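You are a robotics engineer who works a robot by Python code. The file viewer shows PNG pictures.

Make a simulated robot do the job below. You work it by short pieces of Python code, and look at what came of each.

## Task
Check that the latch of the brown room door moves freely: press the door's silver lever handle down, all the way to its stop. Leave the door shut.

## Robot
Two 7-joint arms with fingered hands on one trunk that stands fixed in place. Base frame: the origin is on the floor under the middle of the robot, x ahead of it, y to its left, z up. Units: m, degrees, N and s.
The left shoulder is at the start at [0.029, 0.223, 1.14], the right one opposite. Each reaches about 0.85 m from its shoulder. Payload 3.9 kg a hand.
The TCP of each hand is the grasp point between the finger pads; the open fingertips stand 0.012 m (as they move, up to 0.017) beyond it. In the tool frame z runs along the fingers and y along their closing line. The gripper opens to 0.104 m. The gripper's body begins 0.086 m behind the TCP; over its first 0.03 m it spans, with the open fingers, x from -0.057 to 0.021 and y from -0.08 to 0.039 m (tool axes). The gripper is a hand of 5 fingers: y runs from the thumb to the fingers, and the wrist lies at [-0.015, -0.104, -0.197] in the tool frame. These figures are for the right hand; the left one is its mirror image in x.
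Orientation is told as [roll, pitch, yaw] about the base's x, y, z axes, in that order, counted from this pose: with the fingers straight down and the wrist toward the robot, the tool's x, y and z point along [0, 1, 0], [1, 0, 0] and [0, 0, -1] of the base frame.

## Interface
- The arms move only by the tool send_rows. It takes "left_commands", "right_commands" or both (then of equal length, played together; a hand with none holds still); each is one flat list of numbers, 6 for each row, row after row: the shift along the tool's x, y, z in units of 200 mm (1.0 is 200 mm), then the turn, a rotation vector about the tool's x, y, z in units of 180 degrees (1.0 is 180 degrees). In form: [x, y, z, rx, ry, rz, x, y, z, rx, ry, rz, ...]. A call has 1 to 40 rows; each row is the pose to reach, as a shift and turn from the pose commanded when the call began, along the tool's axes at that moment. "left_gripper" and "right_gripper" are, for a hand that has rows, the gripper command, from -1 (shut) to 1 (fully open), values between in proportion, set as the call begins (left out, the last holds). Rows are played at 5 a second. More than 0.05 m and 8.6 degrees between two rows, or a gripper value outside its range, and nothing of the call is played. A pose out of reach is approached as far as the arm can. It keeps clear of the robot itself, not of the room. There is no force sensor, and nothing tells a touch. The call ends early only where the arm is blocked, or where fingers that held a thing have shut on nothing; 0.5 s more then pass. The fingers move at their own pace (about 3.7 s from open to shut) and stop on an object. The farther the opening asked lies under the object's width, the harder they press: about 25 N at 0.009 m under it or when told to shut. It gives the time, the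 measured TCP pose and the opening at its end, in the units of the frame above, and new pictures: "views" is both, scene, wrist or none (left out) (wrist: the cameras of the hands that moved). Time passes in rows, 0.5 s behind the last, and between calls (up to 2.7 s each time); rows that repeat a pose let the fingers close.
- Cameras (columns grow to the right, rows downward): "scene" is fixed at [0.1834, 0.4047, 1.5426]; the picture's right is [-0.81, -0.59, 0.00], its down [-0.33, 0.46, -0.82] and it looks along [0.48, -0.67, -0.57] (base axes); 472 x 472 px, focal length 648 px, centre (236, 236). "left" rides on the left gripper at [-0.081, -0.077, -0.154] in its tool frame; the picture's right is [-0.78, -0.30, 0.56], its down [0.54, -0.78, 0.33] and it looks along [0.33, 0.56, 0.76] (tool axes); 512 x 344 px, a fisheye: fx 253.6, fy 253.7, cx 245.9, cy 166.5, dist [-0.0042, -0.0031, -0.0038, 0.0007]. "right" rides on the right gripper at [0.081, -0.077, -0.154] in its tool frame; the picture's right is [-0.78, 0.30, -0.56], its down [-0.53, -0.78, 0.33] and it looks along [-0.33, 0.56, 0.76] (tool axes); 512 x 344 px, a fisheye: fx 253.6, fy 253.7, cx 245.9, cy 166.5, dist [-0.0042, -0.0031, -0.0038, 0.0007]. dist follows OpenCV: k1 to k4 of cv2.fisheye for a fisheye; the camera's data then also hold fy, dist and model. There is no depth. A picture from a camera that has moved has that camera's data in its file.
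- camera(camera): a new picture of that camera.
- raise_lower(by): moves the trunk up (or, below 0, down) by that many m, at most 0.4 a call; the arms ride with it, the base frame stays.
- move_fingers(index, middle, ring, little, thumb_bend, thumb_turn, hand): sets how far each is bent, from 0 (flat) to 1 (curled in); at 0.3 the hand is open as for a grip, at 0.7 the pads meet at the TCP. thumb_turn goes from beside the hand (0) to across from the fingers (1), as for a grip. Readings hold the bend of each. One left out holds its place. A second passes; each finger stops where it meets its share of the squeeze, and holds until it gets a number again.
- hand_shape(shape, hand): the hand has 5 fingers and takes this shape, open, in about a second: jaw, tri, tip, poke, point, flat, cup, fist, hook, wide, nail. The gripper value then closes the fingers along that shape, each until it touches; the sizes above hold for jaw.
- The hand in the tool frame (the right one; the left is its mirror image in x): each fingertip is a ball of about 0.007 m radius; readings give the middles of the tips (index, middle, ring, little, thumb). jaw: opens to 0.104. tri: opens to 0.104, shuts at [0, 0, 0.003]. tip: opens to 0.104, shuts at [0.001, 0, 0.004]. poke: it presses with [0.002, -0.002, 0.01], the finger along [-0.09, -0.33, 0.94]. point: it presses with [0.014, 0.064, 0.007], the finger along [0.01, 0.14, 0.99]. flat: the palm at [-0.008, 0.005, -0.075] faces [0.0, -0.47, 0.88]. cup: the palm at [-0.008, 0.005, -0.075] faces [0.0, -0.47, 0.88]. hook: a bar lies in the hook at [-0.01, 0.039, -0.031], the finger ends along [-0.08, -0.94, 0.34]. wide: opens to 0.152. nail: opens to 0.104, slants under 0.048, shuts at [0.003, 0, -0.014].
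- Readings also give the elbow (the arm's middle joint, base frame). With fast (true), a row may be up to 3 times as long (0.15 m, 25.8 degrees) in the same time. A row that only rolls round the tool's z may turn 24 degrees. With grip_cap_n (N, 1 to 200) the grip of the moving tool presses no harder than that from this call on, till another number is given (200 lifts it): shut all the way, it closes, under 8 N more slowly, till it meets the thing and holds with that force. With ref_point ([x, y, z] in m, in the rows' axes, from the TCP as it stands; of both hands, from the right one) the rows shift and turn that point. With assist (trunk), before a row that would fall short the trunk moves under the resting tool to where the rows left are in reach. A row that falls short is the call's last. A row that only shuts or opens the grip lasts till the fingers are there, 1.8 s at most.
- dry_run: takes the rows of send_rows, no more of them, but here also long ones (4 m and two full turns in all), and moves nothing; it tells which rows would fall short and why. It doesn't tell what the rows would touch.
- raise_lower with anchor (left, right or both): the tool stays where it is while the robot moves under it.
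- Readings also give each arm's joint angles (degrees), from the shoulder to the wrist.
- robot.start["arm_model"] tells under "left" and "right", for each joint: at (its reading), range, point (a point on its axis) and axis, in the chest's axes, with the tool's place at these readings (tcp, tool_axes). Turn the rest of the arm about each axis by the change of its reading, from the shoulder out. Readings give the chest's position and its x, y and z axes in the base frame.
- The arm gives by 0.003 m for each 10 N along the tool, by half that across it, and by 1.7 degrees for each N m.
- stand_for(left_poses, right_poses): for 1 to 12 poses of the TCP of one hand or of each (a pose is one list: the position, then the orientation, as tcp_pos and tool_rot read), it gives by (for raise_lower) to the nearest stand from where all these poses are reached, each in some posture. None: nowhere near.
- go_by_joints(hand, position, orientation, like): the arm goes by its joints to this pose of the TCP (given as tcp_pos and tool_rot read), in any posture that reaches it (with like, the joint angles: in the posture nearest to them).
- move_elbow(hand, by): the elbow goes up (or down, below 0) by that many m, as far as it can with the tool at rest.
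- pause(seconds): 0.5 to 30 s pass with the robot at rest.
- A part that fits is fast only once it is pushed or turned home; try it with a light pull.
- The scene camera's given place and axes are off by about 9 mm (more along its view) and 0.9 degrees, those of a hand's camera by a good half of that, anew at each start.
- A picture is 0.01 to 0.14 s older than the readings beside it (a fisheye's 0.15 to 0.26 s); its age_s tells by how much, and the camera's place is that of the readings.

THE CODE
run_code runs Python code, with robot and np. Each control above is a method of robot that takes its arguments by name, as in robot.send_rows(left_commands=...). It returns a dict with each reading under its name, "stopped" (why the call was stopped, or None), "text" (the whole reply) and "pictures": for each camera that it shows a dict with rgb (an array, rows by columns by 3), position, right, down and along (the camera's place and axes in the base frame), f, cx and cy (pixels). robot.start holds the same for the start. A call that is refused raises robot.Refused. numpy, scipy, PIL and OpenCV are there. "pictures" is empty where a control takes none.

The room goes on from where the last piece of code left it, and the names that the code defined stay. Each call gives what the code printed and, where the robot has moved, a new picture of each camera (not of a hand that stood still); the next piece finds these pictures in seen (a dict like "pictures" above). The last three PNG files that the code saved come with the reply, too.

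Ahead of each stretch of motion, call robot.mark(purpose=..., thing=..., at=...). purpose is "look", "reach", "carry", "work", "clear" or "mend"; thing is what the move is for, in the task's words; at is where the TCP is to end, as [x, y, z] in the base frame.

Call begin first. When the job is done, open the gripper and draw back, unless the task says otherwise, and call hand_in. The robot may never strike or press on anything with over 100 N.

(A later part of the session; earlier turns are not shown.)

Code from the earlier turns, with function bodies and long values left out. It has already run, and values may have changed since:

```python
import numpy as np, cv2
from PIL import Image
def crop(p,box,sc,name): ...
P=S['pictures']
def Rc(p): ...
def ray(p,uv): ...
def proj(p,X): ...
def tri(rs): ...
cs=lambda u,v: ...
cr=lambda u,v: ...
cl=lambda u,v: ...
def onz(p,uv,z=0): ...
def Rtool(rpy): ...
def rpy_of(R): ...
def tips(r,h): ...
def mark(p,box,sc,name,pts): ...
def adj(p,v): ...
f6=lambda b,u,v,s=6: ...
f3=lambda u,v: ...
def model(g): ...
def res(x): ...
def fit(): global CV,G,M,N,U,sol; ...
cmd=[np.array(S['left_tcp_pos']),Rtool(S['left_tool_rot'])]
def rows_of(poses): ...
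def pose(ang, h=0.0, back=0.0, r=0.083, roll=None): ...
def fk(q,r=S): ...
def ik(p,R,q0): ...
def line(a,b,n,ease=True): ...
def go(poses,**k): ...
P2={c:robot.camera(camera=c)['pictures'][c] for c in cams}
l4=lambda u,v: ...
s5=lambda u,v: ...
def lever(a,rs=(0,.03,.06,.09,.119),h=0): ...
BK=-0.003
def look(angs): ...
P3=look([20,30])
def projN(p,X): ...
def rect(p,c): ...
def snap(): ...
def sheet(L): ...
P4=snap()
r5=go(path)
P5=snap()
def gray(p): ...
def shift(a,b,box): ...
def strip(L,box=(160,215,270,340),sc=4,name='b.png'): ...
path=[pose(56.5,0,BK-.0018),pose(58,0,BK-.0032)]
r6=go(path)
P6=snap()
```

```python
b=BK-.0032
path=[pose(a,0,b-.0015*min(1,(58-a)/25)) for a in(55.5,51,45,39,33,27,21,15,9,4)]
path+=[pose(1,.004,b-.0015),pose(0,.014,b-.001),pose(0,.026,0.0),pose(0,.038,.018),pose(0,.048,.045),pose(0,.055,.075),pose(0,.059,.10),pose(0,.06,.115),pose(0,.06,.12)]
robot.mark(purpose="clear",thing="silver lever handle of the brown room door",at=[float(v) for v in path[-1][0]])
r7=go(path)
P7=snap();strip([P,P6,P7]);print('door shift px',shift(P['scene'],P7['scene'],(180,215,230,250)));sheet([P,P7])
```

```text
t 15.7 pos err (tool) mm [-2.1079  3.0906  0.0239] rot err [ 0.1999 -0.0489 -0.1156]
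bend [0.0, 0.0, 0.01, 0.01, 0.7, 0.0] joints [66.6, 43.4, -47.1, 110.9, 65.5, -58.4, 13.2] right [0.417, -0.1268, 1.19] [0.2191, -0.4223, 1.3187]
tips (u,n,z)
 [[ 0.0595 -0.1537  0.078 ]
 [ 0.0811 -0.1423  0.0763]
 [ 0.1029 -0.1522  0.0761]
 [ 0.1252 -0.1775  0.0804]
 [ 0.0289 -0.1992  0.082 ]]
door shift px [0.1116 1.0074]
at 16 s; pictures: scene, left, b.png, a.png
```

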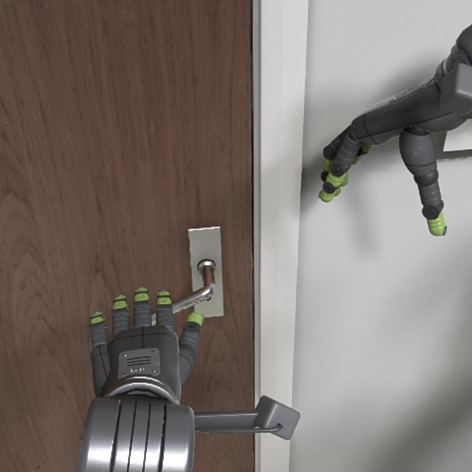

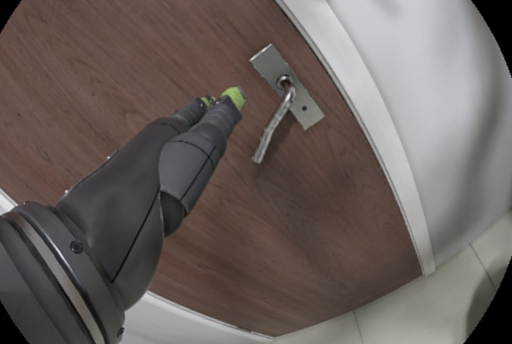

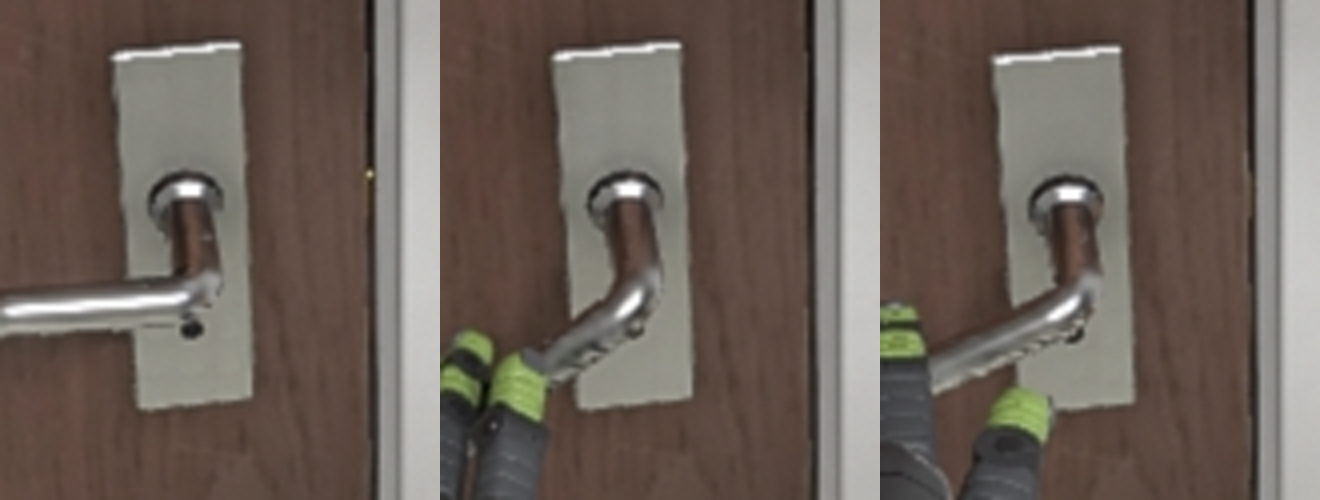

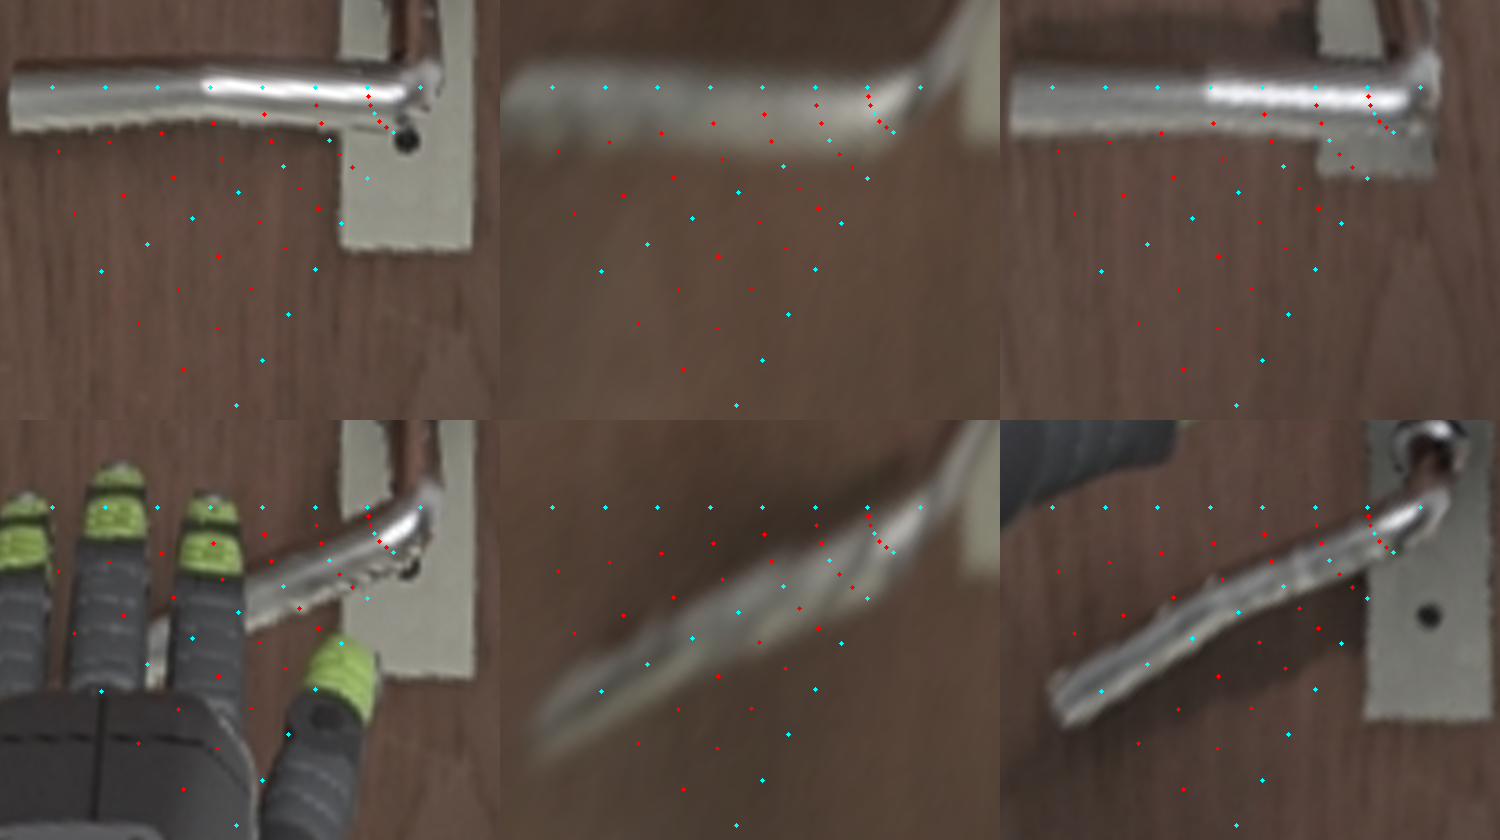

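```python
path=[pose(0,.06,k) for k in(.112,.092,.066,.04,.017,.001,-.009,-.014,-.0175,-.0205,-.0225)]
robot.mark(purpose="mend",thing="brown room door",at=[float(v) for v in path[-1][0]])
r8=go(path)
P8=snap();strip([P,P7,P8]);print('door shift px',shift(P['scene'],P8['scene'],(196,215,235,250)),shift(P['scene'],P8['scene'],(190,305,235,330)));sheet([P7,P8])
```

```text
t 18.3 pos err (tool) mm [-1.3178  0.079  -1.7549] rot err [-0.1     0.0514 -0.1152]
bend [0.0, 0.01, 0.01, 0.01, 0.7, 0.0] joints [75.0, 21.1, -52.9, 83.0, 60.1, -55.2, 6.6] right [0.4167, -0.1271, 1.1902] [0.2182, -0.424, 1.3191]
tips (u,n,z)
 [[ 0.0603 -0.015   0.0788]
 [ 0.0812 -0.0043  0.0758]
 [ 0.1037 -0.0135  0.077 ]
 [ 0.1259 -0.0389  0.0812]
 [ 0.0297 -0.0605  0.0825]]
door shift px [0.2513 0.9976] [0.3387 1.3654]
at 18 s; pictures: scene, left, b.png, a.png
```

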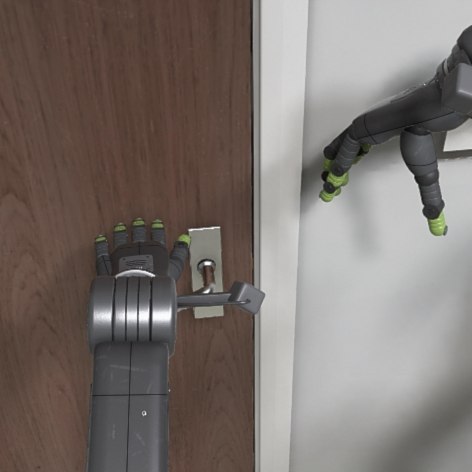

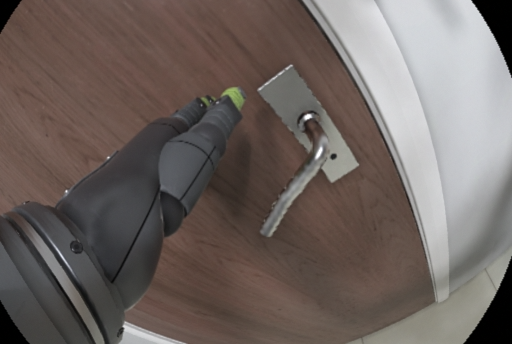

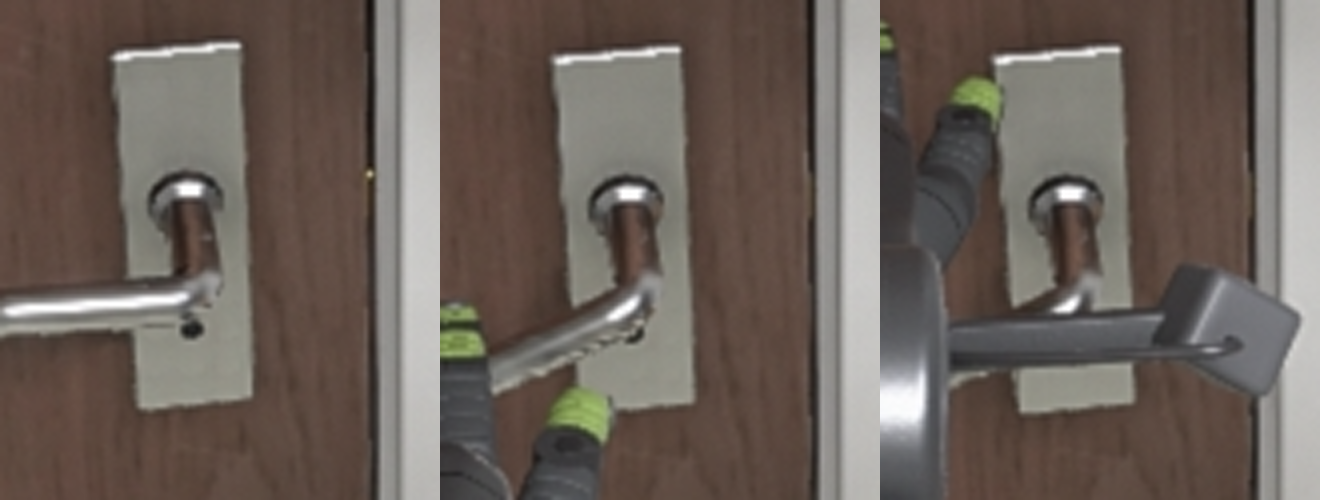

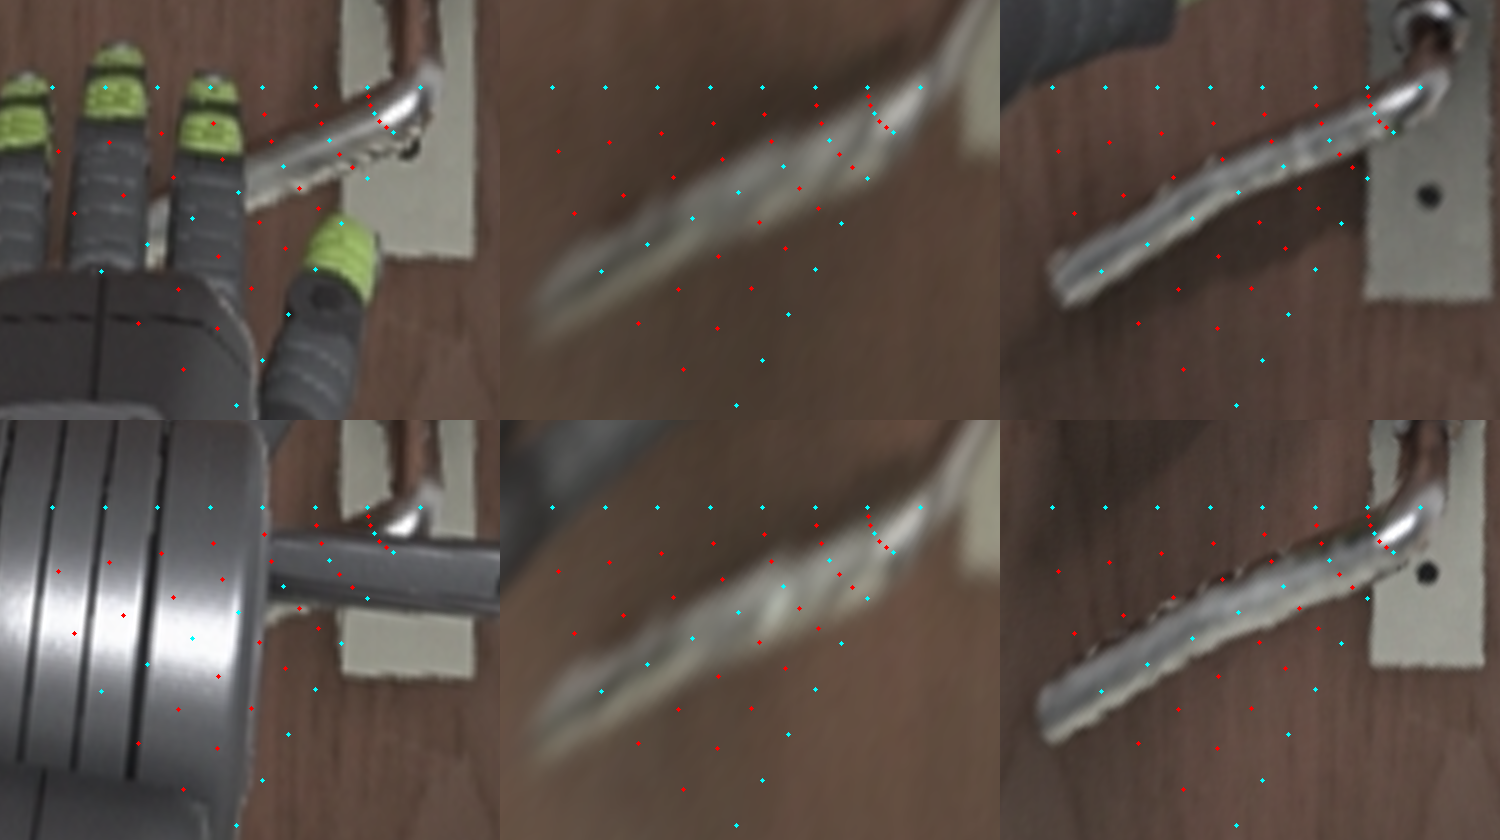

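```python
path=[pose(0,.06,k) for k in(-.0245,-.0262,-.0275)]
robot.mark(purpose="mend",thing="brown room door",at=[float(v) for v in path[-1][0]])
r9=go(path)
P9=snap();strip([P,P8,P9]);print('door shift px',shift(P['scene'],P9['scene'],(196,215,235,250)));sheet([P8,P9])
crop(P9['right'],(140,10,280,150),6,'c.png')
```

```text
t 19.5 pos err (tool) mm [ 0.2203 -1.9028 -2.9656] rot err [-0.9     0.0522 -0.1149]
bend [0.0, 0.02, 0.01, 0.01, 0.7, 0.0] joints [74.9, 20.5, -52.8, 81.9, 59.9, -54.2, 6.0] right [0.4176, -0.1278, 1.1893] [0.2194, -0.4208, 1.3183]
tips (u,n,z)
 [[ 0.0618 -0.0131  0.0801]
 [ 0.0816 -0.0024  0.076 ]
 [ 0.1052 -0.0116  0.0784]
 [ 0.1274 -0.0371  0.0822]
 [ 0.0312 -0.0587  0.0832]]
door shift px [ 0.0275 -0.01  ]
at 19 s; pictures: scene, left, b.png, a.png, c.png
```

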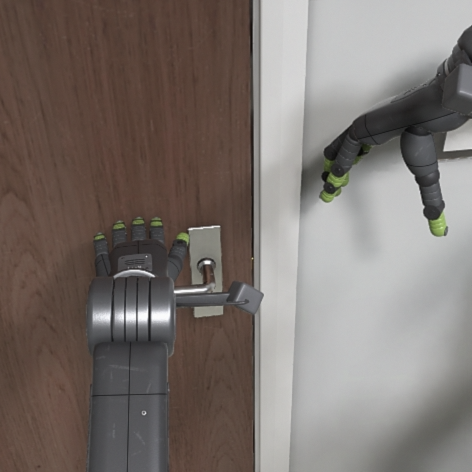

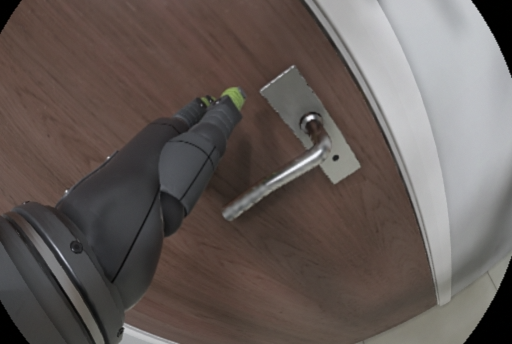

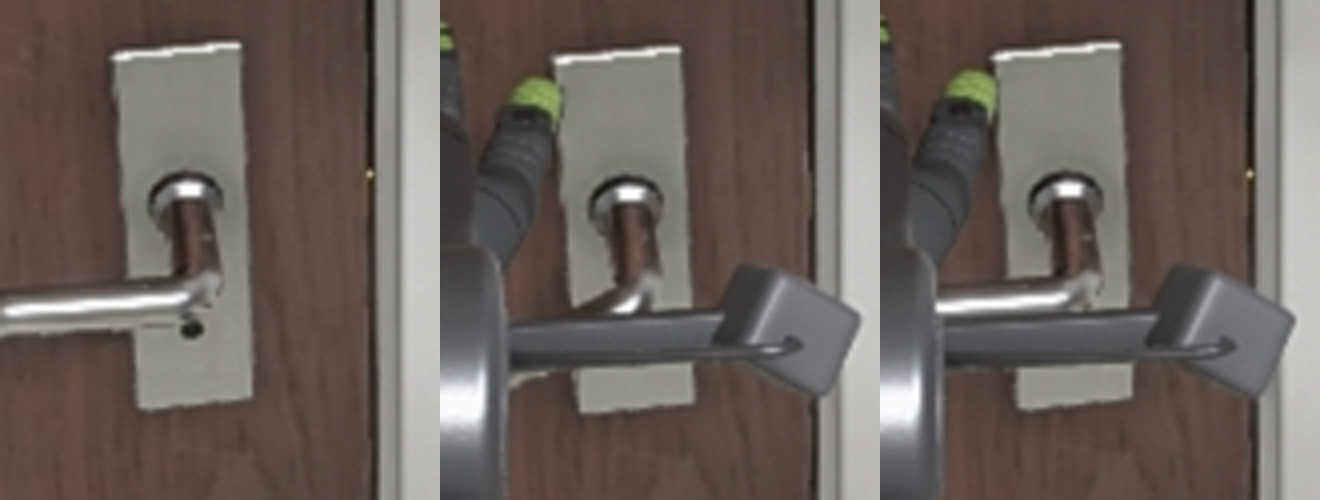

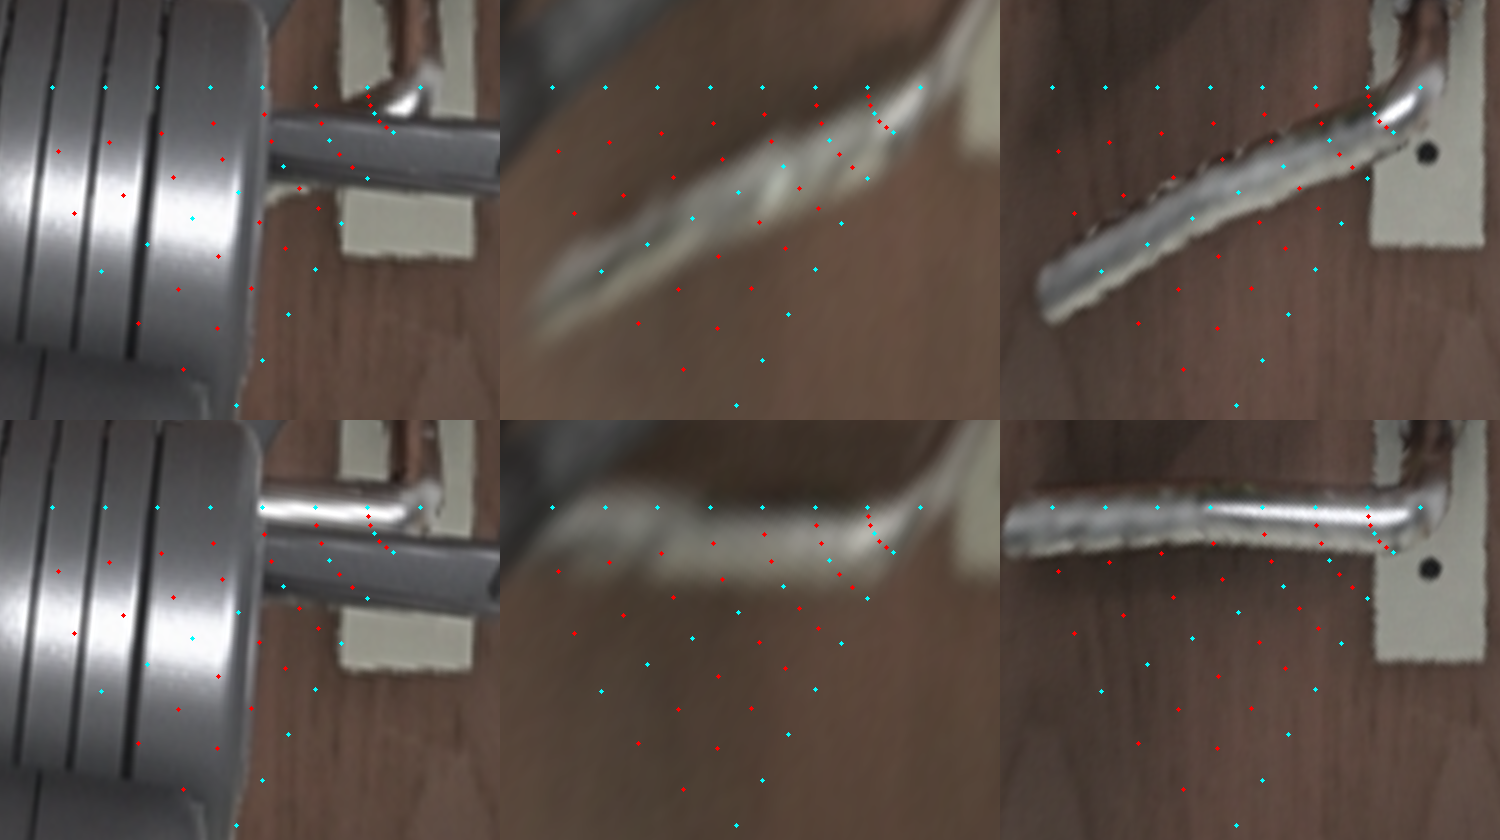

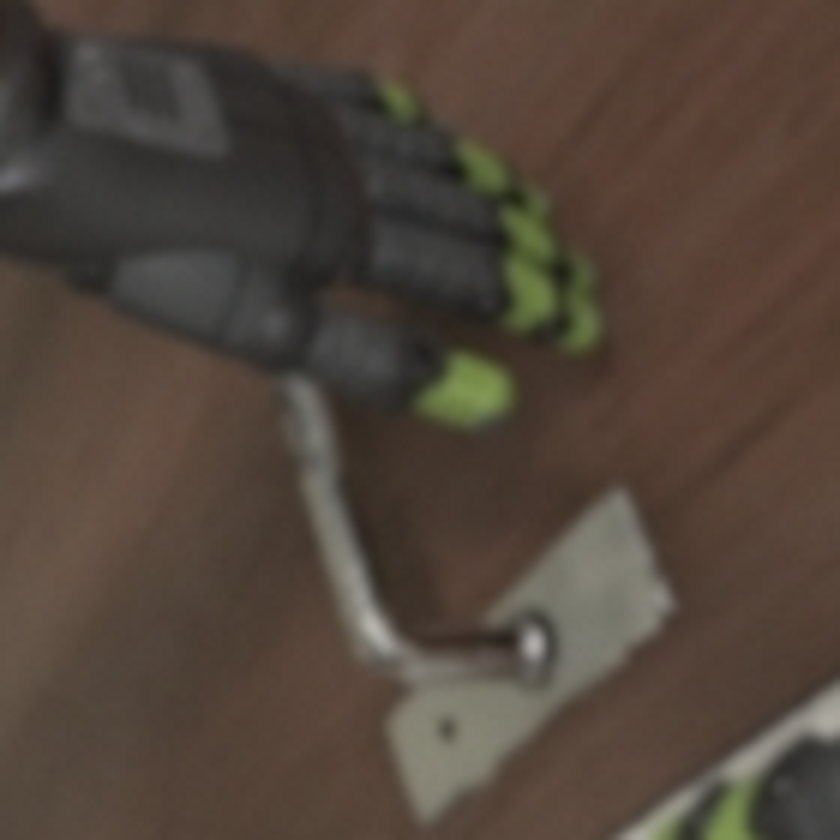

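```python
path=line(tuple(cmd),pose(0,.06,.15),8)
robot.mark(purpose="clear",thing="brown room door",at=[float(v) for v in path[-1][0]])
r10=go(path)
P10=snap();strip([P,P9,P10]);print('door shift px',shift(P['scene'],P10['scene'],(180,215,230,250)));sheet([P,P10])
```

```text
t 21.5 pos err (tool) mm [-2.7469  1.0026 -0.4679] rot err [ 0.0998 -0.0082 -0.2068]
bend [0.0, 0.0, 0.01, 0.01, 0.7, 0.0] joints [64.0, 48.7, -44.9, 116.0, 67.6, -57.8, 13.6] right [0.4179, -0.128, 1.1899] [0.2194, -0.4208, 1.3183]
tips (u,n,z)
 [[ 0.059  -0.1859  0.0777]
 [ 0.0806 -0.1747  0.0763]
 [ 0.1024 -0.1844  0.0758]
 [ 0.1246 -0.2098  0.0801]
 [ 0.0284 -0.2313  0.0816]]
door shift px [-0.031  0.016]
at 22 s; pictures: scene, left, b.png, a.png
```

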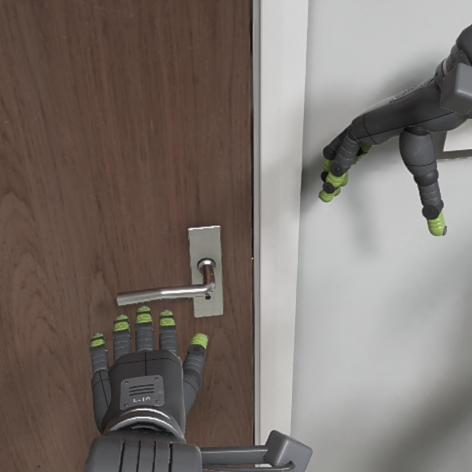

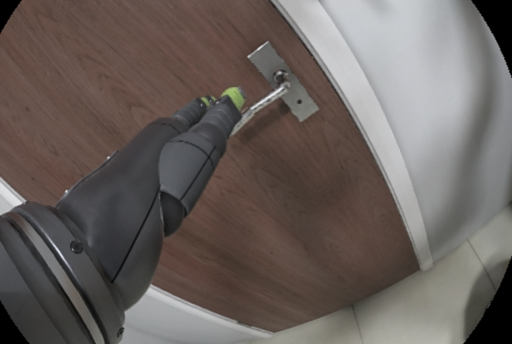

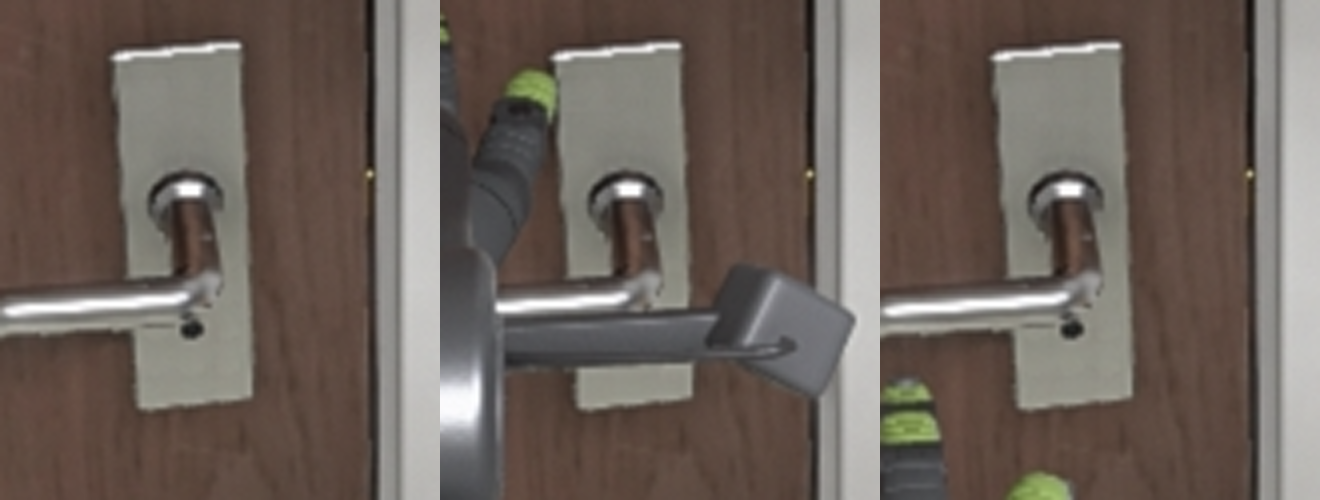

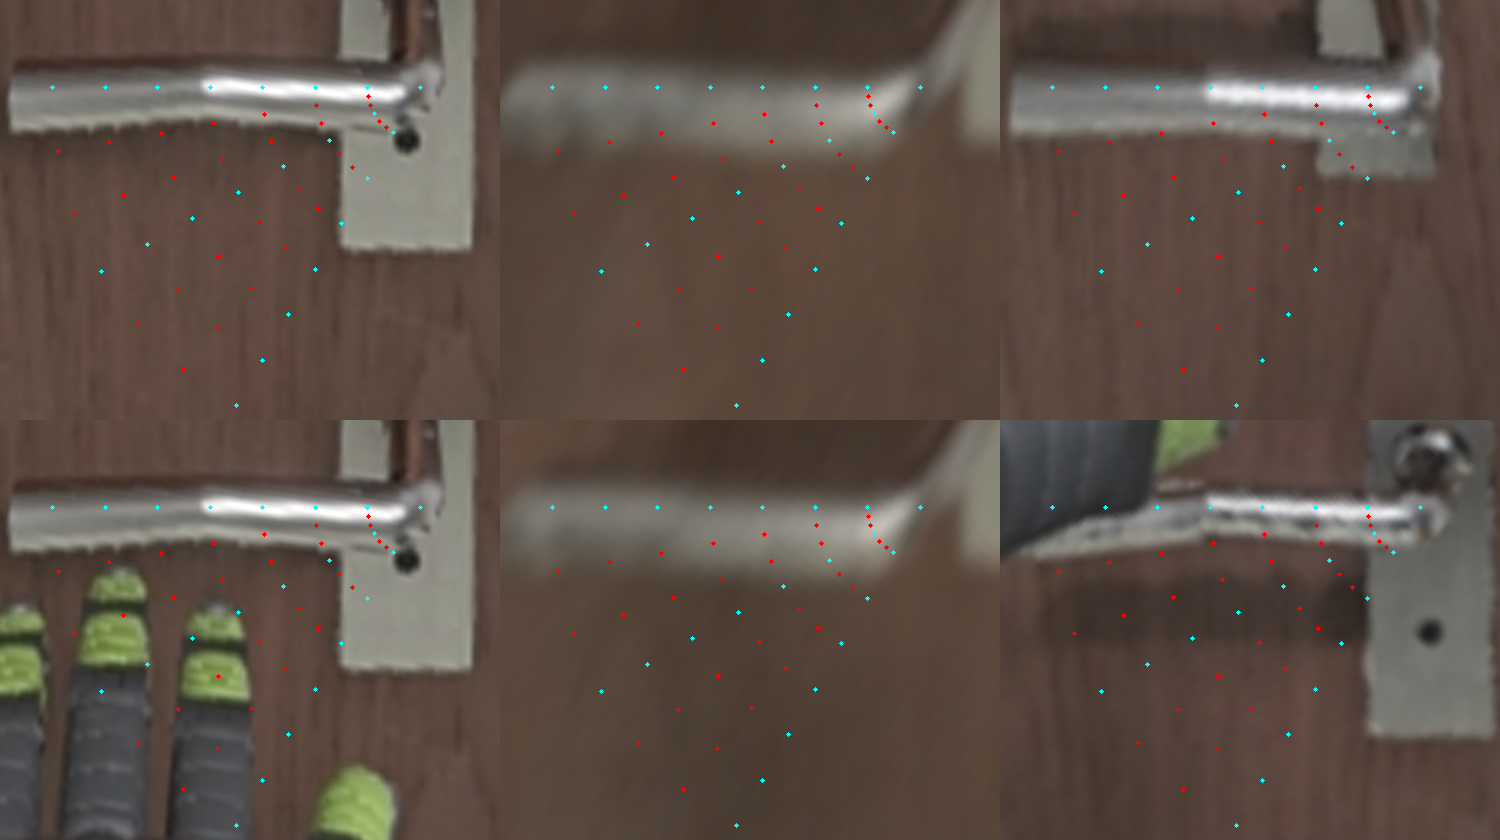

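Request:
hand_in()

```text
Handed in.
```

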